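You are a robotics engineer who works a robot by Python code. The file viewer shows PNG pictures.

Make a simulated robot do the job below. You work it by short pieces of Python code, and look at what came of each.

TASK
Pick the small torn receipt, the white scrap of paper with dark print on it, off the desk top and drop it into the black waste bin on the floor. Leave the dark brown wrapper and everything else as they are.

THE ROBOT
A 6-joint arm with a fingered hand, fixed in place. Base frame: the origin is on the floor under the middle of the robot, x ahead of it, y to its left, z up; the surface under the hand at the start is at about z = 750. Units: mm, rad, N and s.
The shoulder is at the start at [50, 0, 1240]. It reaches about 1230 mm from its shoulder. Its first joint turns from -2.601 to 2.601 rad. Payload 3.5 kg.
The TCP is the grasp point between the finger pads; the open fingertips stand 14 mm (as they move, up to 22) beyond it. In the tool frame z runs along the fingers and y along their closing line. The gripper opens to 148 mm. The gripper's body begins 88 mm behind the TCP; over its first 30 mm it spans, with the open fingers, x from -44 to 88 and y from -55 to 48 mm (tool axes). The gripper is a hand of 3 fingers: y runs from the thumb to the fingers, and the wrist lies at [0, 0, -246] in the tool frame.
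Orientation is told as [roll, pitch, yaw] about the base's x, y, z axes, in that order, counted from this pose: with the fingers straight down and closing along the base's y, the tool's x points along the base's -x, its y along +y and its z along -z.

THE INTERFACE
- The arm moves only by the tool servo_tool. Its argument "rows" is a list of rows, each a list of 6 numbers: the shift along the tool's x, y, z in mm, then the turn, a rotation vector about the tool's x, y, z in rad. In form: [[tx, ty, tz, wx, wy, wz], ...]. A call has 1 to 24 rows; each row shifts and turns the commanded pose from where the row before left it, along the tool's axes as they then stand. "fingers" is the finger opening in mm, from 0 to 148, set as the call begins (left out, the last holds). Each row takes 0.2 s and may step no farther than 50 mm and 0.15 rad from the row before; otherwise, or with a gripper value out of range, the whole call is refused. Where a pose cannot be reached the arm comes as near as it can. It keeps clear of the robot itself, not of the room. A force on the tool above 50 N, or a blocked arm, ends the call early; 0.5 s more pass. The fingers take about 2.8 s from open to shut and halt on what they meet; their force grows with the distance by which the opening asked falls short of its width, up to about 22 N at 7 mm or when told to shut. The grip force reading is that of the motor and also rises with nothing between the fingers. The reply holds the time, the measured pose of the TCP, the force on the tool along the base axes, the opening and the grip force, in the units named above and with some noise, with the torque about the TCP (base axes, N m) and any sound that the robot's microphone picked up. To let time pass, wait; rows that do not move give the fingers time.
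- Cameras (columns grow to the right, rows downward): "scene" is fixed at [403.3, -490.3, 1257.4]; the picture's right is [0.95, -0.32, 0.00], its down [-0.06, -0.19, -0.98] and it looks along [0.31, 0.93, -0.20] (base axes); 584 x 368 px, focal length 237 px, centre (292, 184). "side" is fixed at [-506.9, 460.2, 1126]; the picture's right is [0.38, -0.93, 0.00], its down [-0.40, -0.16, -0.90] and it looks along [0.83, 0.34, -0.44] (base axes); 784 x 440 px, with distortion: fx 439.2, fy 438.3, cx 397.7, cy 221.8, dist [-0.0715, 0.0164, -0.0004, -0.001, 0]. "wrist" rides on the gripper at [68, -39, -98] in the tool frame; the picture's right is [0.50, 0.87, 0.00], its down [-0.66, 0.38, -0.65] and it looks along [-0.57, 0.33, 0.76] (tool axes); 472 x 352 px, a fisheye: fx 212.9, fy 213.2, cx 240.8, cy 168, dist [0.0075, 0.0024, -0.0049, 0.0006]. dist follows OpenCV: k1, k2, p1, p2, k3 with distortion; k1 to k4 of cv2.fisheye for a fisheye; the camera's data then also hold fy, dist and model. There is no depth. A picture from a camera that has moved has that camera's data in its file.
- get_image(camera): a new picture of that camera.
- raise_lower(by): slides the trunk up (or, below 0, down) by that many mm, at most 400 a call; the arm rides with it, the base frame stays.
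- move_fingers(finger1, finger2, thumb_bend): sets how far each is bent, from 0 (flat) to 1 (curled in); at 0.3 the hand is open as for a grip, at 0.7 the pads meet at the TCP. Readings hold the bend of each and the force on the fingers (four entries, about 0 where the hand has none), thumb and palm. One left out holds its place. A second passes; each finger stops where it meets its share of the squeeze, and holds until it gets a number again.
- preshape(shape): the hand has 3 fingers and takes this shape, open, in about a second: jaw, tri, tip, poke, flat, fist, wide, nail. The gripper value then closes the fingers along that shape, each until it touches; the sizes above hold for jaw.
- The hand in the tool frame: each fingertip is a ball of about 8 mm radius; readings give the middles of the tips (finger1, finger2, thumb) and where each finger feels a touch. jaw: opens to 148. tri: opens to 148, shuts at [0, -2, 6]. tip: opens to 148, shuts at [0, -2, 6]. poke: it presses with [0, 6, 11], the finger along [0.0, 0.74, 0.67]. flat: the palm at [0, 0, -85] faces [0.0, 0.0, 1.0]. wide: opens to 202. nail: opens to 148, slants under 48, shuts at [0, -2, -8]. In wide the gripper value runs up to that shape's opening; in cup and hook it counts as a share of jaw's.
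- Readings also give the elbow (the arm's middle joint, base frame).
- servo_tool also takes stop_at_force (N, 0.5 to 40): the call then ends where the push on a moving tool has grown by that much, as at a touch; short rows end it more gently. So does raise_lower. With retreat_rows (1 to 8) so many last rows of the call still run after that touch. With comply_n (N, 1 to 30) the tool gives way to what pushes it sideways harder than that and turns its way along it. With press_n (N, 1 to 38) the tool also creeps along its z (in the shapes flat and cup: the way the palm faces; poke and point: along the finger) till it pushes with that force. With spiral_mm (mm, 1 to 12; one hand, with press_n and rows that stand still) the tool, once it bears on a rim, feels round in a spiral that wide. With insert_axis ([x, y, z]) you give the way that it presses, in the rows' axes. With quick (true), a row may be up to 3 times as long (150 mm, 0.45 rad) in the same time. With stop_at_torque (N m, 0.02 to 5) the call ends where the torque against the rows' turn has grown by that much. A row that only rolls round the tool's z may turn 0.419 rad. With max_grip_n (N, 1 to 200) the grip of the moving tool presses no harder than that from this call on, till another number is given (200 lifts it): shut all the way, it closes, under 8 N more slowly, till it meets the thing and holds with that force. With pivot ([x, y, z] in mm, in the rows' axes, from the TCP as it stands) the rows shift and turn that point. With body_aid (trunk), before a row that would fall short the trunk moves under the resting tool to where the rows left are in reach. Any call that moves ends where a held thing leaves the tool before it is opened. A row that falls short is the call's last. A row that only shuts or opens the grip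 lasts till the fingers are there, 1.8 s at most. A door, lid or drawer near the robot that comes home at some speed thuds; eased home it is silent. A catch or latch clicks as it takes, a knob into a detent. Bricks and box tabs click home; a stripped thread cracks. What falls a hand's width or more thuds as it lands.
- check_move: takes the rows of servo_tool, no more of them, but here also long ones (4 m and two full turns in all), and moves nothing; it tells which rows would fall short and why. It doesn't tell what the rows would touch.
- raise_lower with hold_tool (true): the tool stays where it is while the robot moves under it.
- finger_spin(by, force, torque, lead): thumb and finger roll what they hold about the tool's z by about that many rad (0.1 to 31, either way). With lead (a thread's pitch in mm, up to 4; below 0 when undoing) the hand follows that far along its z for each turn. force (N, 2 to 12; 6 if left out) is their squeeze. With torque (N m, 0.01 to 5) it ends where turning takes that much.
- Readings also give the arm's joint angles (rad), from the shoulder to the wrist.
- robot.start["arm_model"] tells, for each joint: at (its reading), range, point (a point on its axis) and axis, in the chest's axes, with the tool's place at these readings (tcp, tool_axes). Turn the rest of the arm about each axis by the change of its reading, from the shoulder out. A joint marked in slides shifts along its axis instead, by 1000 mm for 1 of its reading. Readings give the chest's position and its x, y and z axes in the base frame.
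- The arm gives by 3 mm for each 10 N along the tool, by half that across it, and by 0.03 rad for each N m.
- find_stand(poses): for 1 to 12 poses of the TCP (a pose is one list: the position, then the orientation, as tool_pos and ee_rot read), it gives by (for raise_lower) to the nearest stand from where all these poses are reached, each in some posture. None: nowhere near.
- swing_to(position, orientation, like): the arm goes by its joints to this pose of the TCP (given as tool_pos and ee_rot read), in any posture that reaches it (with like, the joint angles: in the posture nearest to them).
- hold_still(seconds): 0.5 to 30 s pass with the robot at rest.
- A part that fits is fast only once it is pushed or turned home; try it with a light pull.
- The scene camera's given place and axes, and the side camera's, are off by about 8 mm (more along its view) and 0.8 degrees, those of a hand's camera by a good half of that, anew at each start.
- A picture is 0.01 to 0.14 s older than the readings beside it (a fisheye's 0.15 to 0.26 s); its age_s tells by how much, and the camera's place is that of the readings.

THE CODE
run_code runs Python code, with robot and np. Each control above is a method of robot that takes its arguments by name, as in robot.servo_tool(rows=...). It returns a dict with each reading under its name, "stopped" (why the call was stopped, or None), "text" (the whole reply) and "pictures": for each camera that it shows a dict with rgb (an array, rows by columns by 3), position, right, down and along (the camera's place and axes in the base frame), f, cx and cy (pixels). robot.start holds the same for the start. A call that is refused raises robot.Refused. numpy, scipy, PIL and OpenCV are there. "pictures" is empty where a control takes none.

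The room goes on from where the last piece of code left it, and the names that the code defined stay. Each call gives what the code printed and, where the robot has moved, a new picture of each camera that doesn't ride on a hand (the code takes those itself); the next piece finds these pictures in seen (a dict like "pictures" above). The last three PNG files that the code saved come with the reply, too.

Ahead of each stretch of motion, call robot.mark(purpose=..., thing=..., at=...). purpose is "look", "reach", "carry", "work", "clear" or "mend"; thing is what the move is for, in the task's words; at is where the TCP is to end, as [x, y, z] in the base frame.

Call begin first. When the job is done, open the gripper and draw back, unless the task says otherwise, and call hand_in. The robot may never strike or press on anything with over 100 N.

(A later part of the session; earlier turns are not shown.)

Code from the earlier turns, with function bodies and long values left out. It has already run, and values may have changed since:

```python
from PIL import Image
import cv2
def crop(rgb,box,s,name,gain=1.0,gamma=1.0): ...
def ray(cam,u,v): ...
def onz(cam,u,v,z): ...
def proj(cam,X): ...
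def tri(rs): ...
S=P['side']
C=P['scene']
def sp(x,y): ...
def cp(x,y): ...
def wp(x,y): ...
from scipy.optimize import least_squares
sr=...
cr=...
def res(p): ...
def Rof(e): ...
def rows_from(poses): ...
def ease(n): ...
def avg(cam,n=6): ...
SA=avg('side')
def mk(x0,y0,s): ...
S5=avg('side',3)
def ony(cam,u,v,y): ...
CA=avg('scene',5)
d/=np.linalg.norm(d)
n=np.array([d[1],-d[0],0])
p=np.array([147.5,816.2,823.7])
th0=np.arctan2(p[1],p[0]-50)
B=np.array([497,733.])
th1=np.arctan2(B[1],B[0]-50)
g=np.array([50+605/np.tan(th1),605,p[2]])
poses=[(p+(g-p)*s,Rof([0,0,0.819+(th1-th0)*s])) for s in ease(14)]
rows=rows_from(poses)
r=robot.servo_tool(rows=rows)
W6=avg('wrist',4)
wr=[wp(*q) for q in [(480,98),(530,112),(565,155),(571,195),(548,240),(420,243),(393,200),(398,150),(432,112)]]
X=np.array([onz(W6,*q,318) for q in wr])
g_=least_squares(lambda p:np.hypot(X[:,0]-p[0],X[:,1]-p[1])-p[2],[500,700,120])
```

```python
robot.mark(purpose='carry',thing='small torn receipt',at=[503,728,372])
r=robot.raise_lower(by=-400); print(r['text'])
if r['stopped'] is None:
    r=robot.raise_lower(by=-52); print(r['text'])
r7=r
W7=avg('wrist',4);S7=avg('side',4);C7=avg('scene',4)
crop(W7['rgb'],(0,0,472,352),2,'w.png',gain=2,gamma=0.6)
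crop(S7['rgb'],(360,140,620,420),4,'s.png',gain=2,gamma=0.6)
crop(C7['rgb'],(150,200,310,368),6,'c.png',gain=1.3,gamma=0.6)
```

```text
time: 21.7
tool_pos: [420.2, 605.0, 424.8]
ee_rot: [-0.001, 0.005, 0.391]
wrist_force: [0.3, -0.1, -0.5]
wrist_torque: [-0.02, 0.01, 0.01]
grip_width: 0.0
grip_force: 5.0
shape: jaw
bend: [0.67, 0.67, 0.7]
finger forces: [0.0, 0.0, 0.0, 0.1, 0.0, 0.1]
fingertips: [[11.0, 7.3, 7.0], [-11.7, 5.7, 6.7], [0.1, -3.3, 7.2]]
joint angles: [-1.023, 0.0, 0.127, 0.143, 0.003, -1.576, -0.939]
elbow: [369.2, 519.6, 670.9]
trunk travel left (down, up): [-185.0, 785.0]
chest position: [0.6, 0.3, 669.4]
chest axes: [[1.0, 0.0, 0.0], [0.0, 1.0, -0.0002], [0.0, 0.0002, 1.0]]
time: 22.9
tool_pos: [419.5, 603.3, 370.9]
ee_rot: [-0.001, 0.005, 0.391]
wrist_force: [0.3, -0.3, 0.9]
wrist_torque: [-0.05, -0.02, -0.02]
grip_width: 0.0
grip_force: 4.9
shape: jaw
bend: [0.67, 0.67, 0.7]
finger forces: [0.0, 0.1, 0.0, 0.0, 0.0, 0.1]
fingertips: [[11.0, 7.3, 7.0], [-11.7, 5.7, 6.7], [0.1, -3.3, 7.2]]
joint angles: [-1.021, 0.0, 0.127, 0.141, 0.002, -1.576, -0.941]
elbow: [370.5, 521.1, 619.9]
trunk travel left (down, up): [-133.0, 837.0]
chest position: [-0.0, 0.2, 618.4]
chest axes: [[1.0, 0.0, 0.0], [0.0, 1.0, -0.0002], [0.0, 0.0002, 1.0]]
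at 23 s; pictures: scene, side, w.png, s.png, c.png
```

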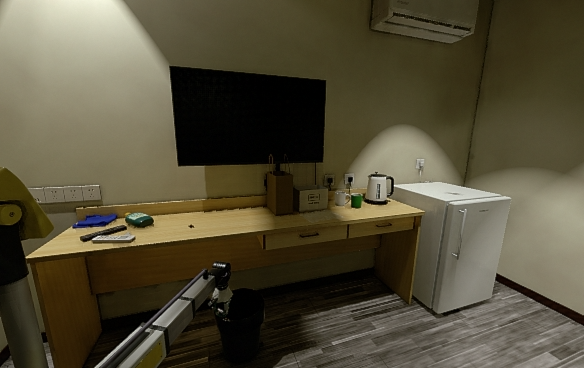

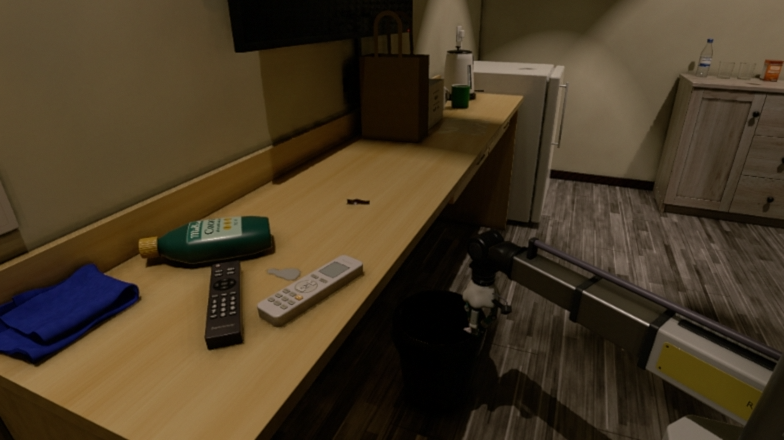

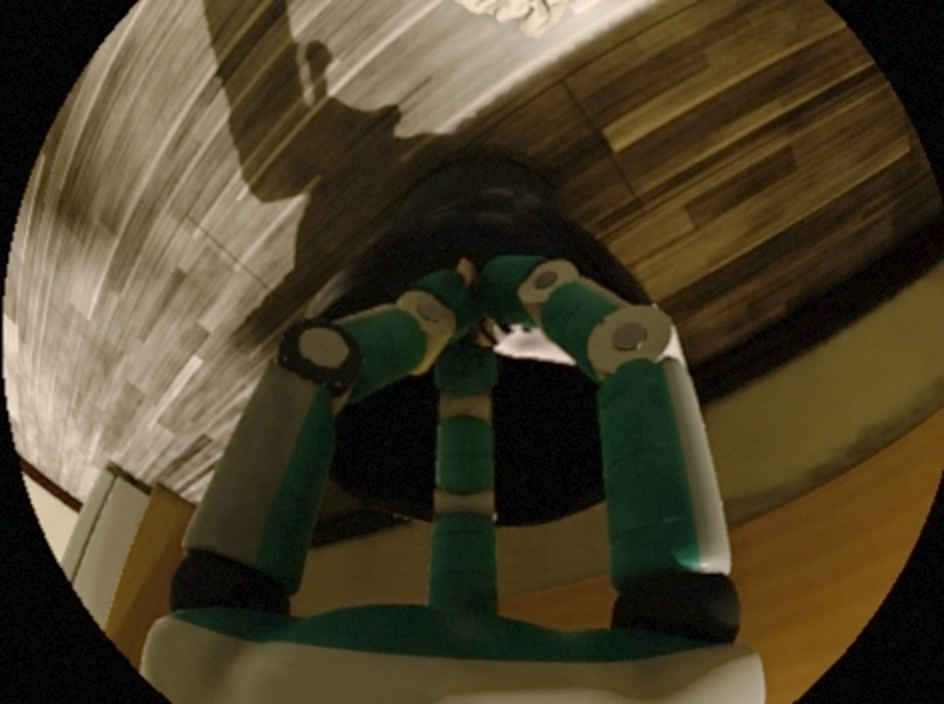

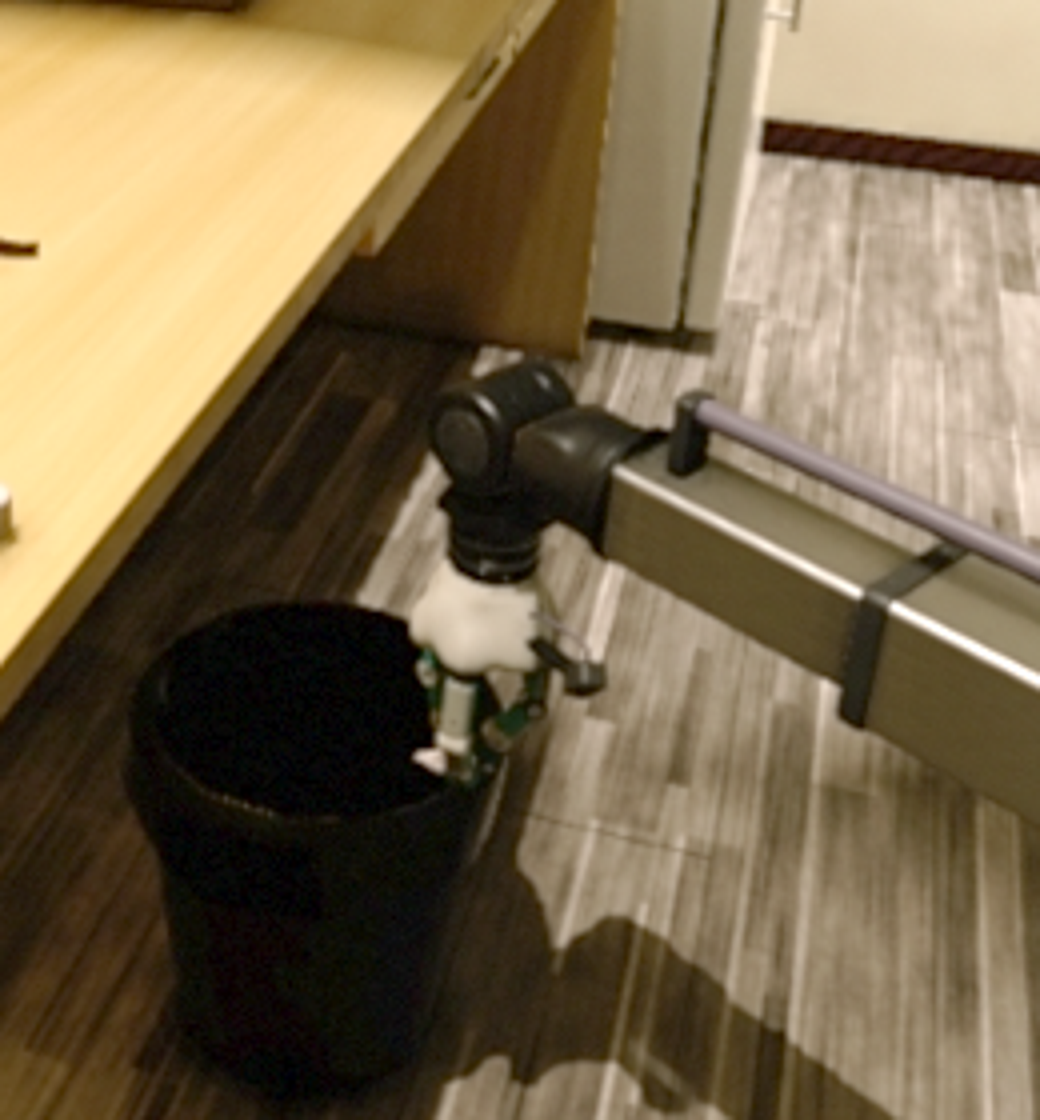

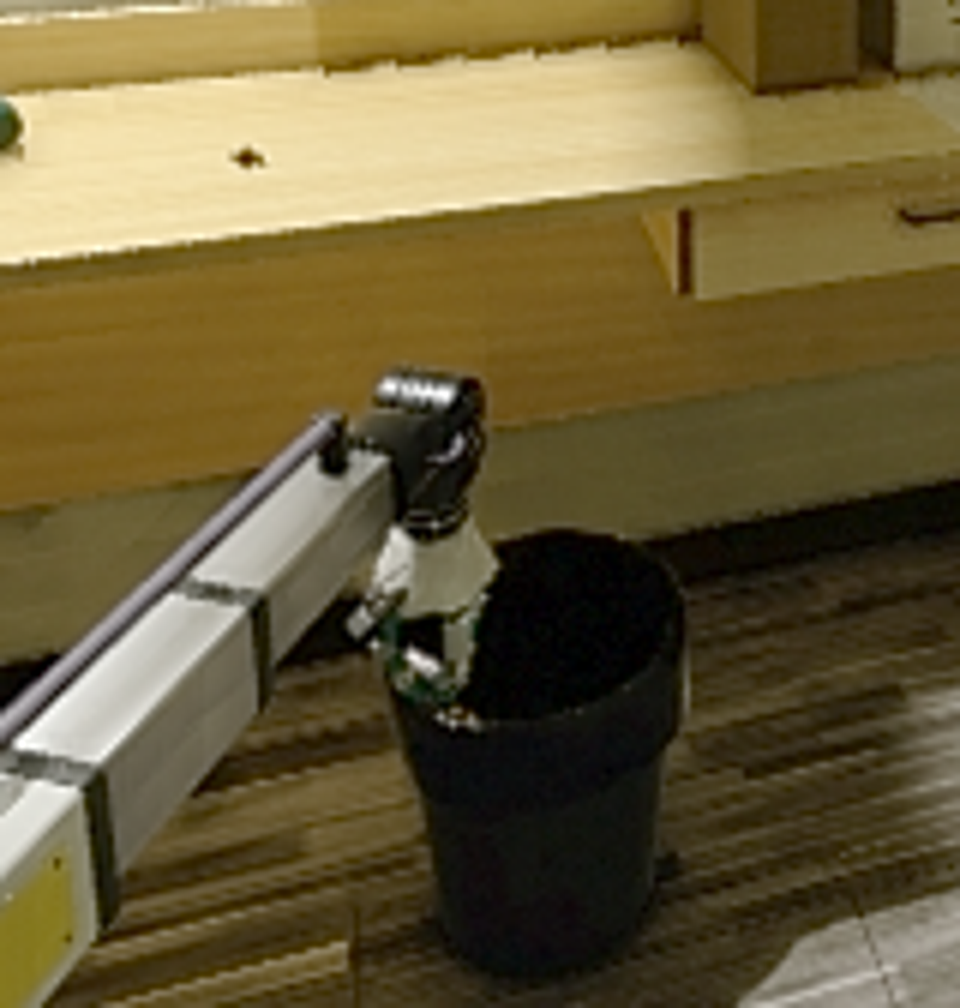

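```python
far=[wp(*q) for q in [(520,525),(570,516),(602,500),(400,516),(350,495)]]
def res2(p):
    return [np.hypot(*(onz(cam,*q,p[2])[:2]-p[:2]))-p[3] for cam,pts in((S,sr),(C,cr),(W6,wr),(W7,far)) for q in pts]
f=least_squares(res2,[500,730,318,130]);print(f.x,np.round(f.fun))
if f.x[2]<335:
    p=np.array([419.3,604.5,371.5]);g=np.array([501,727,371.5])
    th0=np.arctan2(p[1],p[0]-50);th1=np.arctan2(g[1],g[0]-50)
    rows=rows_from([(p+(g-p)*s,Rof([0,0,0.391+(th1-th0)*s])) for s in ease(8)])
    ck=robot.check_move(rows=rows)['text'];print(ck)
    if ck.startswith('every'):
        r=robot.servo_tool(rows=rows);print(r['text']);r8=r
        W8=avg('wrist',6);S8=avg('side',4)
        crop(W8['rgb'],(0,0,472,352),2,'w.png',gain=2,gamma=0.6)
        crop(S8['rgb'],(360,190,560,420),4,'s.png',gain=2,gamma=0.6)
```

```text
[504.3 731.  314.3 131.8] [  2.  -3.  -7.  -5.  -6. -11.  -6.  -3.   2.   7.   4.   2.   8.  -1.
  -5.  -5.  -7.  -9.  -0.   3.   9.   7.  10.   8.   1.  -6.  -4.  -2.
   9.  13.  13.  11. -10.  -8. -14.  -2.   2.]
every row is in reach
fingertips at the last pose, as now bent (base frame): [[488.0, 729.0, 365.0], [510.0, 737.0, 365.0], [502.0, 724.0, 365.0]]
time: 24.8
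tool_pos: [502.1, 727.2, 371.7]
ee_rot: [0.002, 0.004, 0.382]
wrist_force: [0.1, -0.1, -0.2]
wrist_torque: [0.02, 0.02, 0.06]
grip_width: 0.0
grip_force: 4.8
shape: jaw
bend: [0.67, 0.67, 0.7]
finger forces: [0.1, 0.1, 0.1, 0.0, 0.0, 0.0]
fingertips: [[11.0, 7.3, 7.0], [-11.7, 5.7, 6.7], [0.1, -3.3, 7.2]]
joint angles: [-1.012, 0.0, 0.201, 0.215, 0.005, -1.571, -0.941]
elbow: [451.3, 638.2, 618.7]
joints allow a turn about the tool's z of: [3.84, -1.92]
trunk travel left (down, up): [-133.0, 837.0]
chest position: [-0.0, 0.2, 618.5]
chest axes: [[1.0, 0.0, 0.0], [0.0, 1.0, -0.0002], [0.0, 0.0002, 1.0]]
at 25 s; pictures: scene, side, w.png, s.png
```

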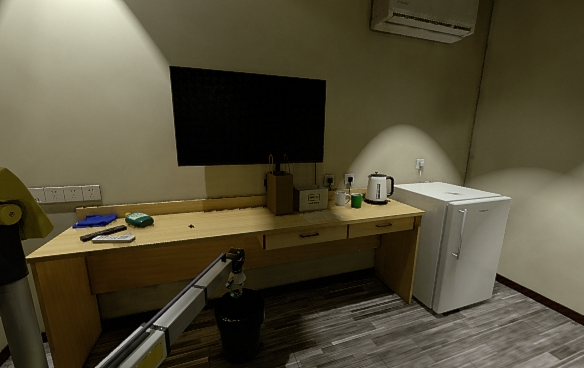

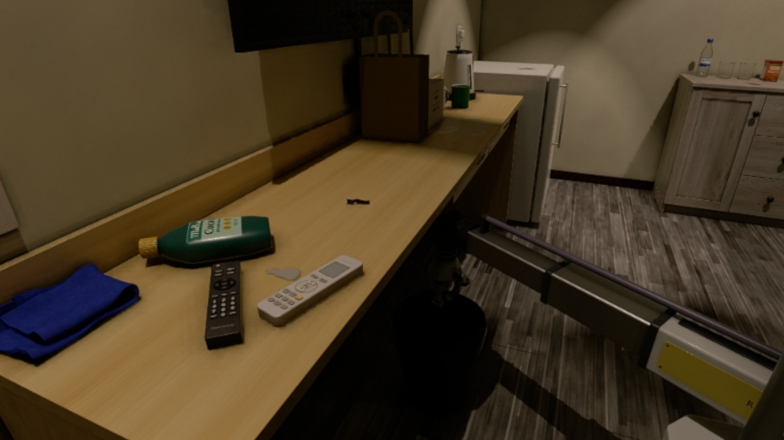

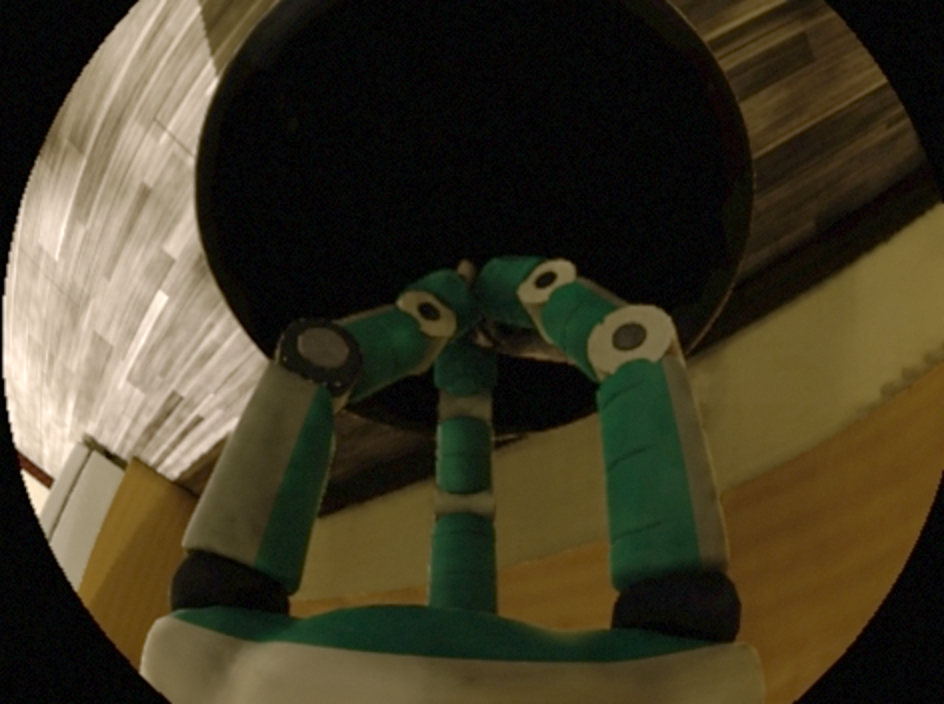

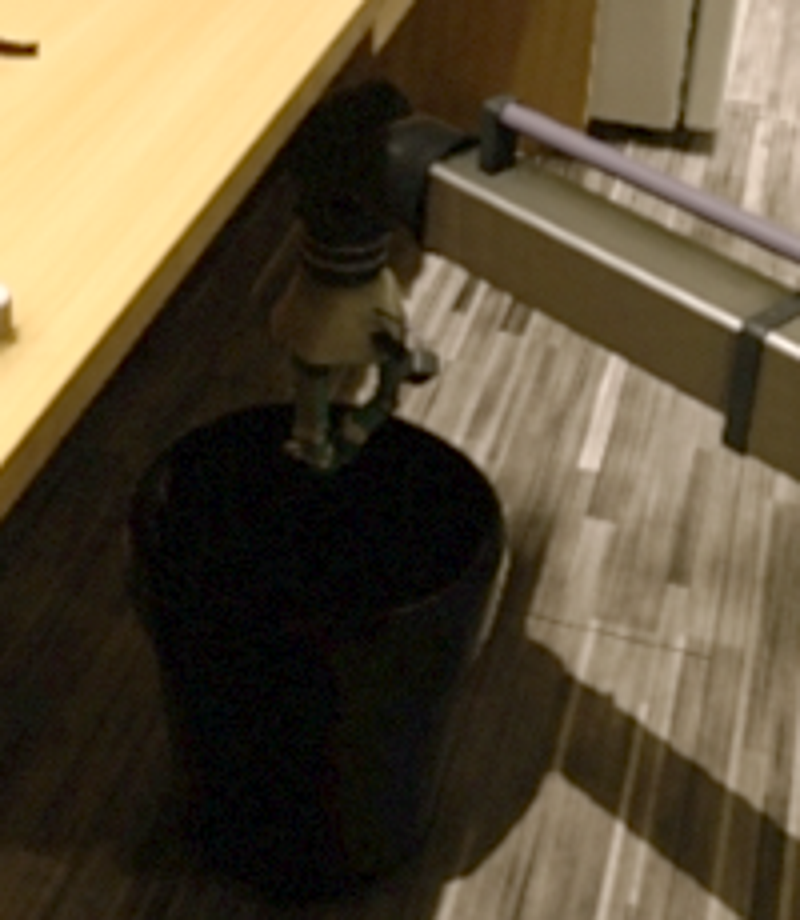

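```python
robot.mark(purpose='clear',thing='small torn receipt',at=[502,727,372])
r=robot.servo_tool(rows=[[0]*6],fingers=90,max_grip_n=200);print(r['text']);r9=r
fr=[robot.get_image(camera='wrist')['pictures']['wrist']['rgb'] for _ in range(4)]
Image.fromarray((np.clip(np.vstack([np.hstack(fr[:2]),np.hstack(fr[2:])])/255*2.5,0,1)**0.6*255).astype(np.uint8)).save('seq.png')
W9=avg('wrist',10);S9=avg('side',4)
crop(W9['rgb'],(0,0,472,352),2,'w.png',gain=3,gamma=0.55)
crop(S9['rgb'],(360,190,560,420),4,'s.png',gain=2,gamma=0.6)
```

```text
time: 26.0
tool_pos: [501.9, 727.3, 371.7]
ee_rot: [-0.005, 0.007, 0.382]
wrist_force: [0.2, 0.0, -0.4]
mean force: [0.12, 0.02, 0.17]
wrist_torque: [0.01, -0.03, 0.01]
grip_width: 89.8
grip_force: 0.0
shape: jaw
bend: [0.46, 0.46, 0.46]
finger forces: [0.0, 0.0, 0.0, 0.0, 0.0, 0.1]
fingertips: [[46.4, 26.1, 7.1], [-45.3, 27.2, 6.3], [0.0, -53.2, 5.9]]
joint angles: [-1.014, 0.0, 0.201, 0.216, 0.002, -1.58, -0.941]
elbow: [451.2, 642.2, 615.5]
joints allow a turn about the tool's z of: [3.84, -1.92]
trunk travel left (down, up): [-133.0, 837.0]
chest position: [-0.0, 0.2, 618.5]
chest axes: [[1.0, 0.0, 0.0], [0.0, 1.0, -0.0002], [0.0, 0.0002, 1.0]]
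at 26 s; pictures: scene, side, seq.png, w.png, s.png
```

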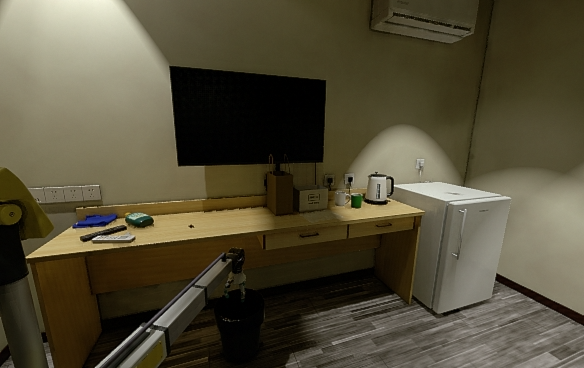

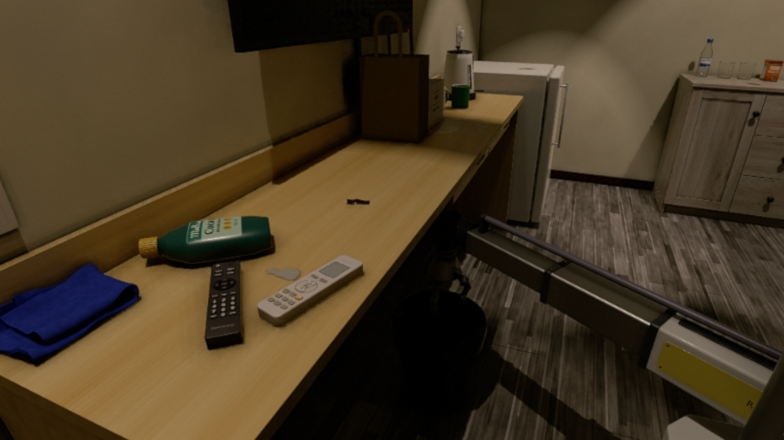

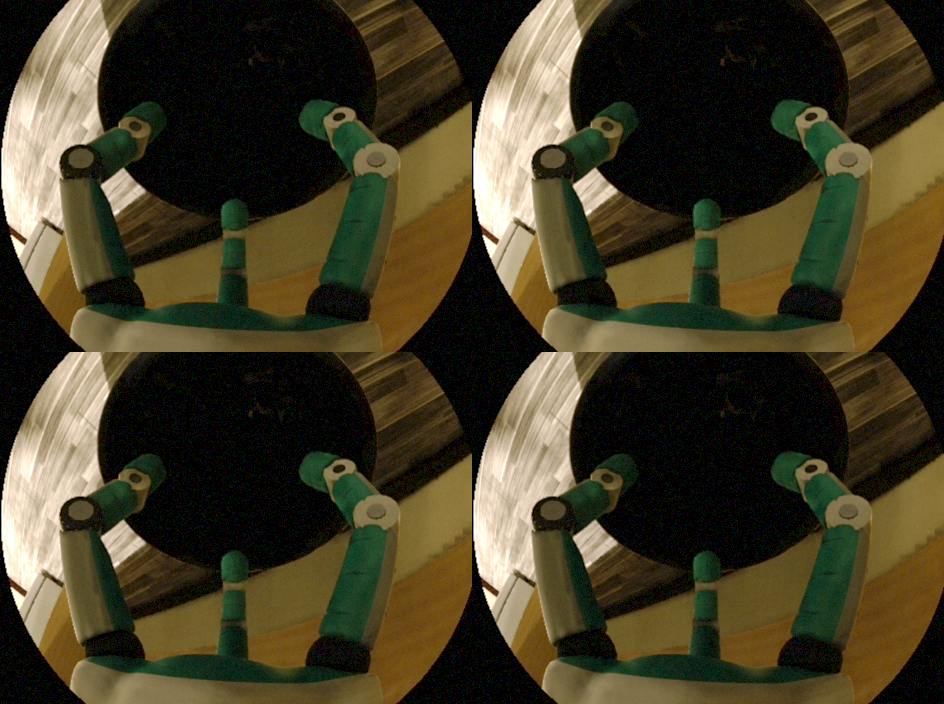

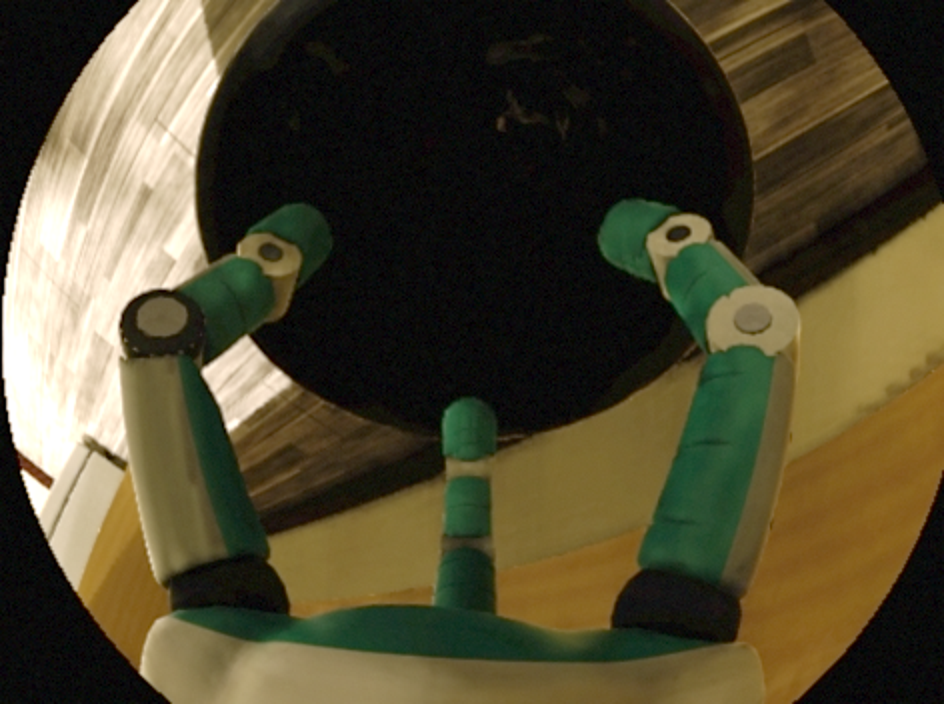

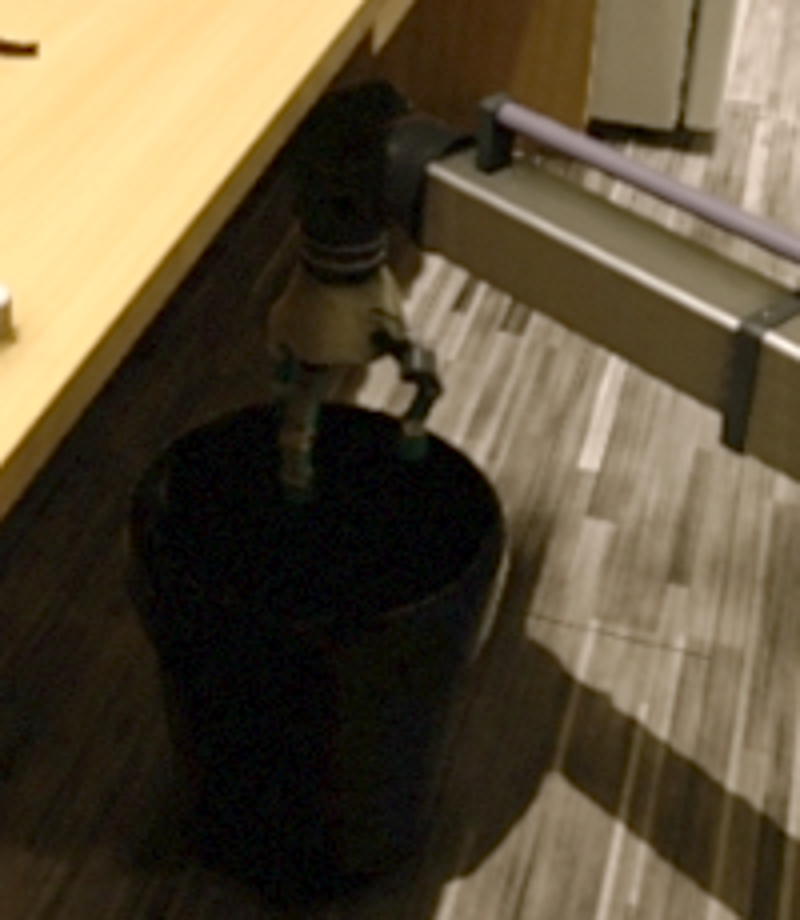

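```python
W9=avg('wrist',60)
def stretch(rgb,box,s,hi):
    x0,y0,x1,y1=box;a=rgb[y0:y1,x0:x1].astype(float)
    a=cv2.GaussianBlur(a,(0,0),0.6);lo=np.percentile(a,5)
    return cv2.resize((np.clip((a-lo)/hi,0,1)**0.8*255).astype(np.uint8),None,fx=s,fy=s,interpolation=cv2.INTER_CUBIC)
box=(170,0,330,120)
print(W9['rgb'][40:75,240:300].max(),np.median(W9['rgb'][40:75,240:300]),W8['rgb'][40:75,240:300].max())
Image.fromarray(np.vstack([stretch(W8['rgb'],box,5,8),stretch(W9['rgb'],box,5,8)])).save('w.png')
print(onz(W9,262,58,15),onz(W9,250,50,15),onz(W9,283,65,15))
```

```text
8.516666666666667 0.2833333333333333 1.1666666666666667
[471.6 761.9  15. ] [481.1 732.9  15. ] [444.  800.6  15. ]
at 26 s; pictures: w.png
```

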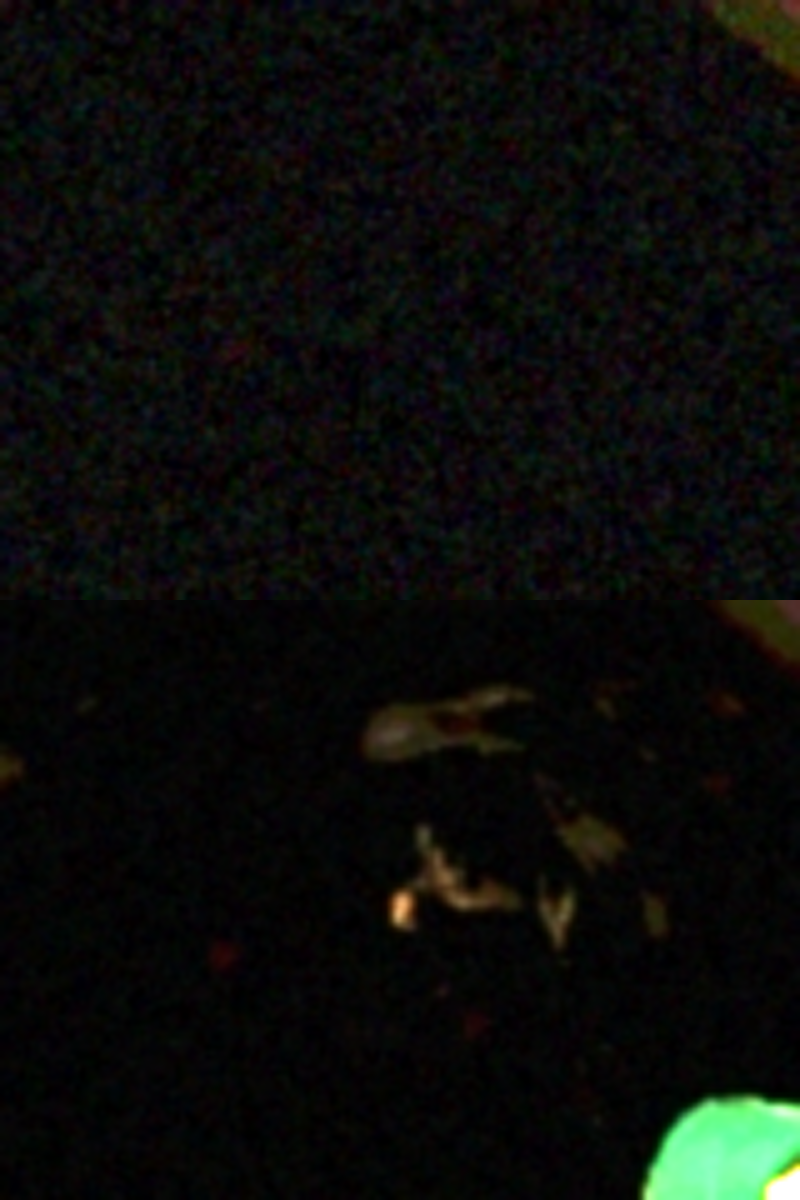

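```python
p=np.array([501.5,727.2,371.6]);u=np.array([p[0]-50,p[1],0]);u/=np.linalg.norm(u)
g=p-255*u
robot.mark(purpose='clear',thing='small torn receipt',at=[float(round(x)) for x in g])
rows=rows_from([(p+(g-p)*s,Rof([0,0,0.382])) for s in ease(10)])
ck=robot.check_move(rows=rows)['text'];print(ck)
if ck.startswith('every'):
    r=robot.servo_tool(rows=rows,fingers=148);print(r['text'])
WE=avg('wrist',6);SE=avg('side',6);CE=avg('scene',6)
crop(WE['rgb'],(0,0,472,352),2,'w.png',gain=2,gamma=0.6)
a=np.vstack([SA['rgb'][170:440,0:560],SE['rgb'][170:440,0:560]])
crop(a,(0,0,560,540),2,'s.png',gain=1.5,gamma=0.65)
crop(CE['rgb'],(60,200,340,368),4,'c.png',gain=1.2,gamma=0.6)
```

```text
every row is in reach
fingertips at the last pose, as now bent (base frame): [[314.0, 518.0, 367.0], [399.0, 552.0, 367.0], [386.0, 461.0, 367.0]]
time: 28.7
tool_pos: [364.3, 508.6, 371.2]
ee_rot: [0.001, 0.005, 0.382]
wrist_force: [0.7, 0.6, 0.3]
wrist_torque: [0.03, 0.01, 0.01]
grip_width: 147.8
grip_force: 0.0
shape: jaw
bend: [0.3, 0.3, 0.3]
finger forces: [0.0, 0.0, 0.0, 0.0, 0.0, 0.1]
fingertips: [[70.9, 41.1, 6.5], [-71.5, 41.9, 6.1], [-0.1, -82.4, 5.9]]
joint angles: [-1.018, 0.0, 0.073, 0.087, 0.002, -1.574, -0.937]
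elbow: [310.4, 424.0, 619.5]
joints allow a turn about the tool's z of: [3.84, -1.92]
trunk travel left (down, up): [-133.0, 837.0]
chest position: [-0.0, 0.2, 618.5]
chest axes: [[1.0, 0.0, 0.0], [0.0, 1.0, -0.0001], [0.0, 0.0001, 1.0]]
at 29 s; pictures: scene, side, w.png, s.png, c.png
```

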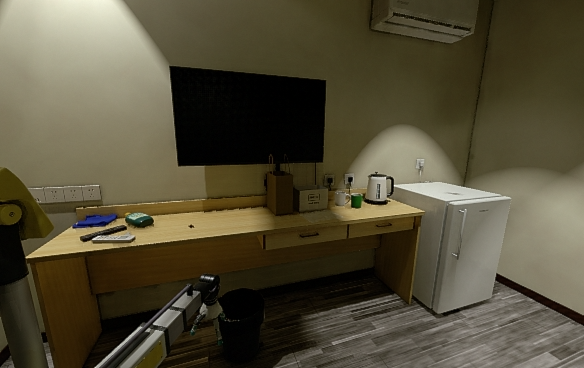

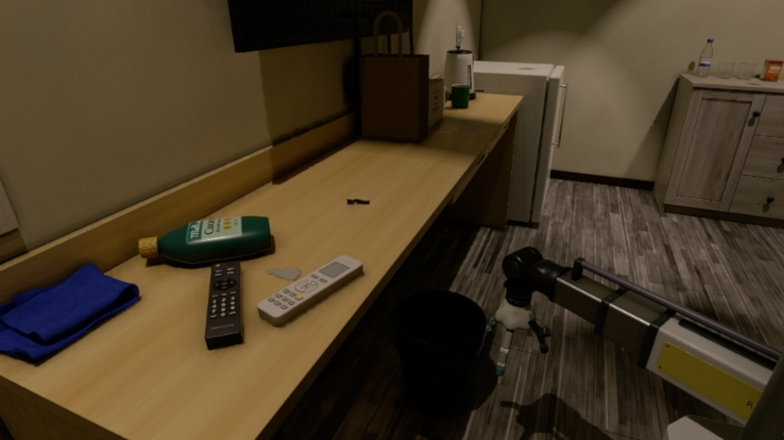

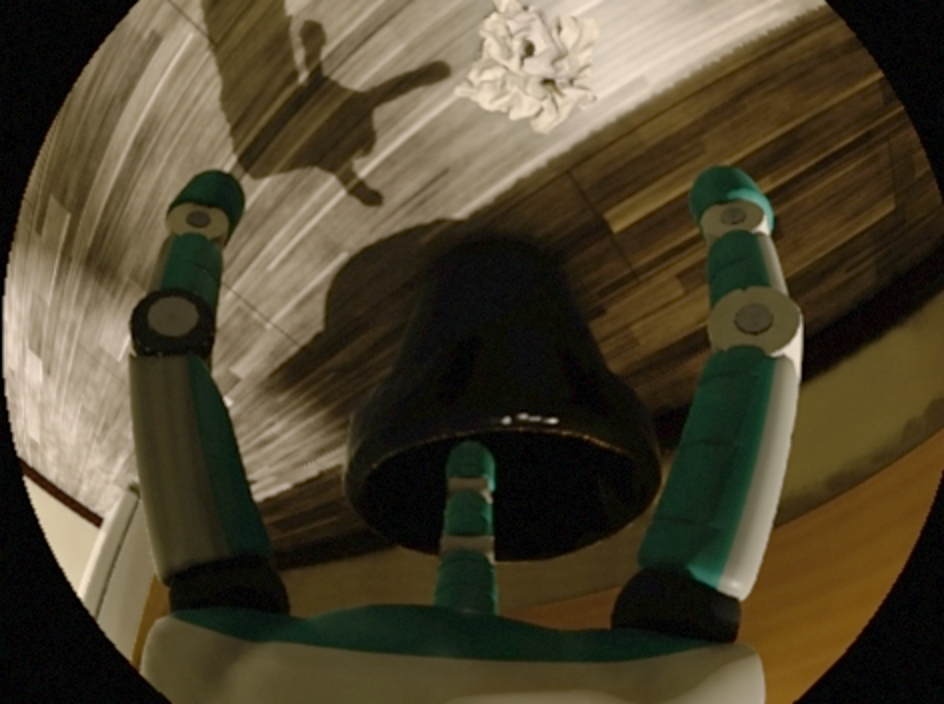

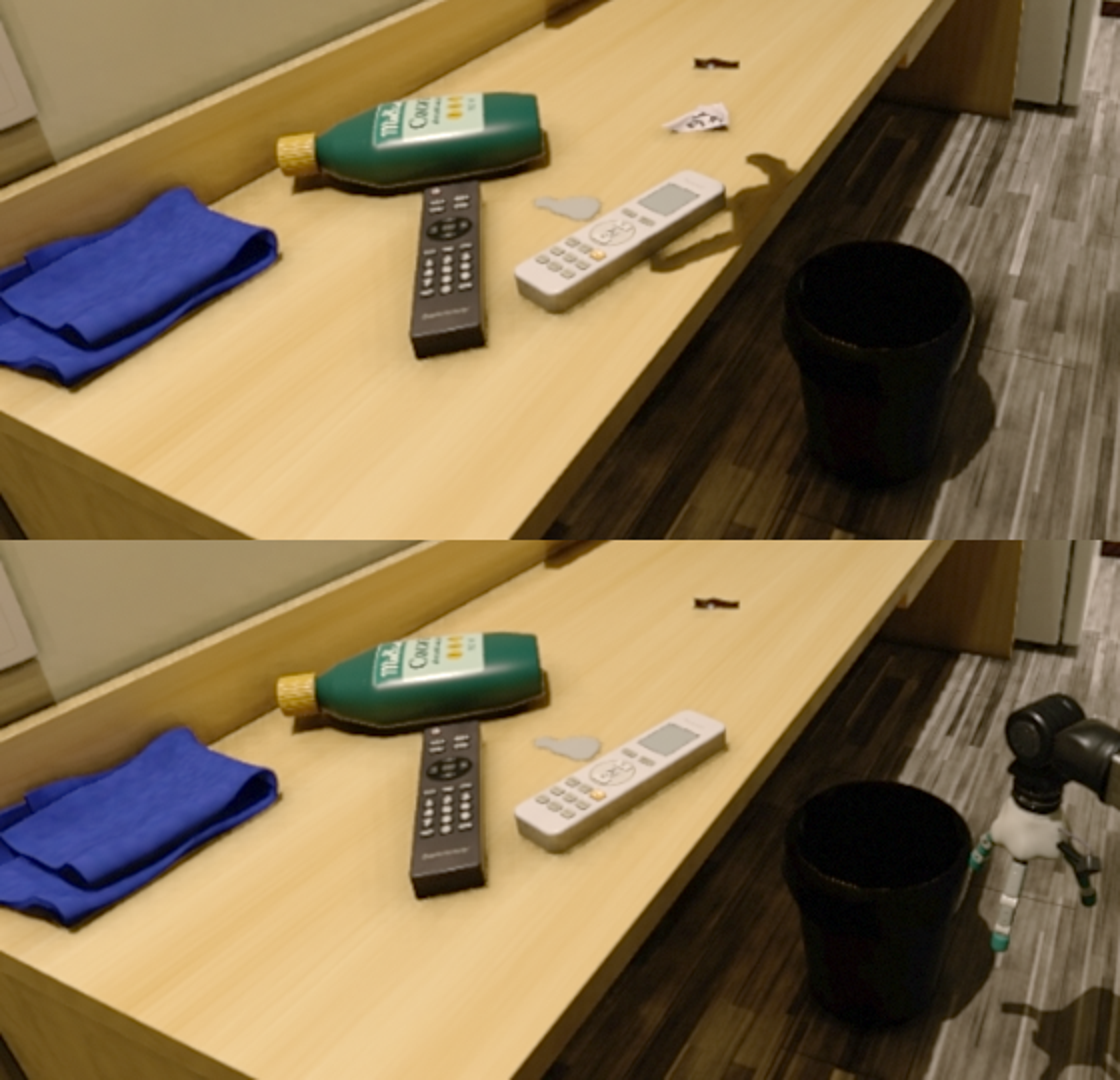

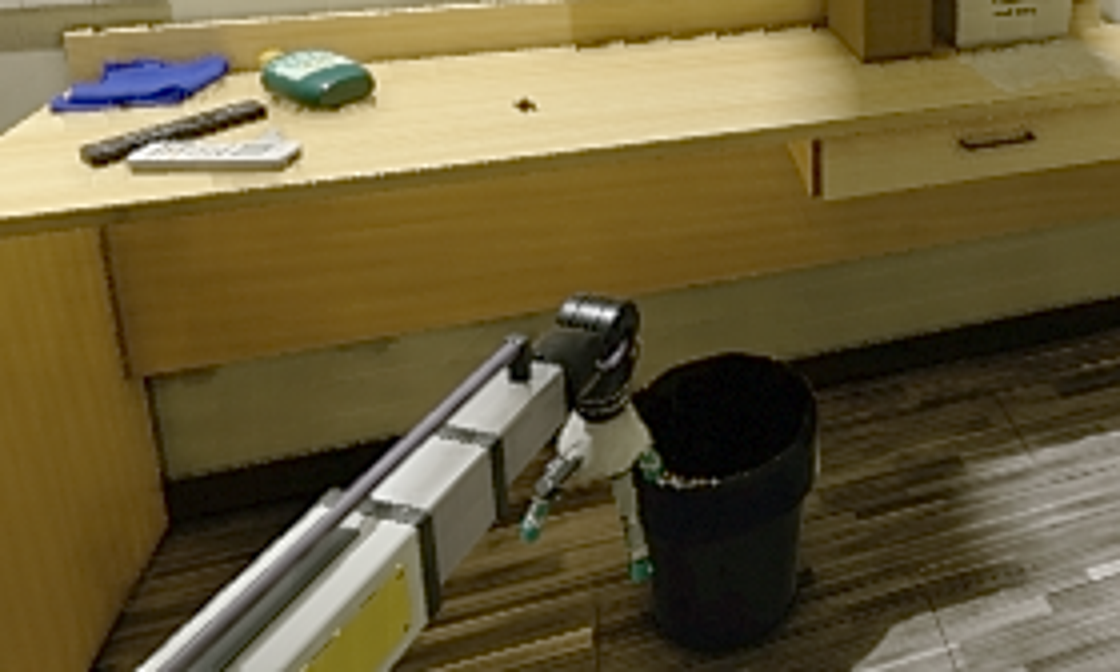

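Request:
hand_in()

```text
Handed in.
```

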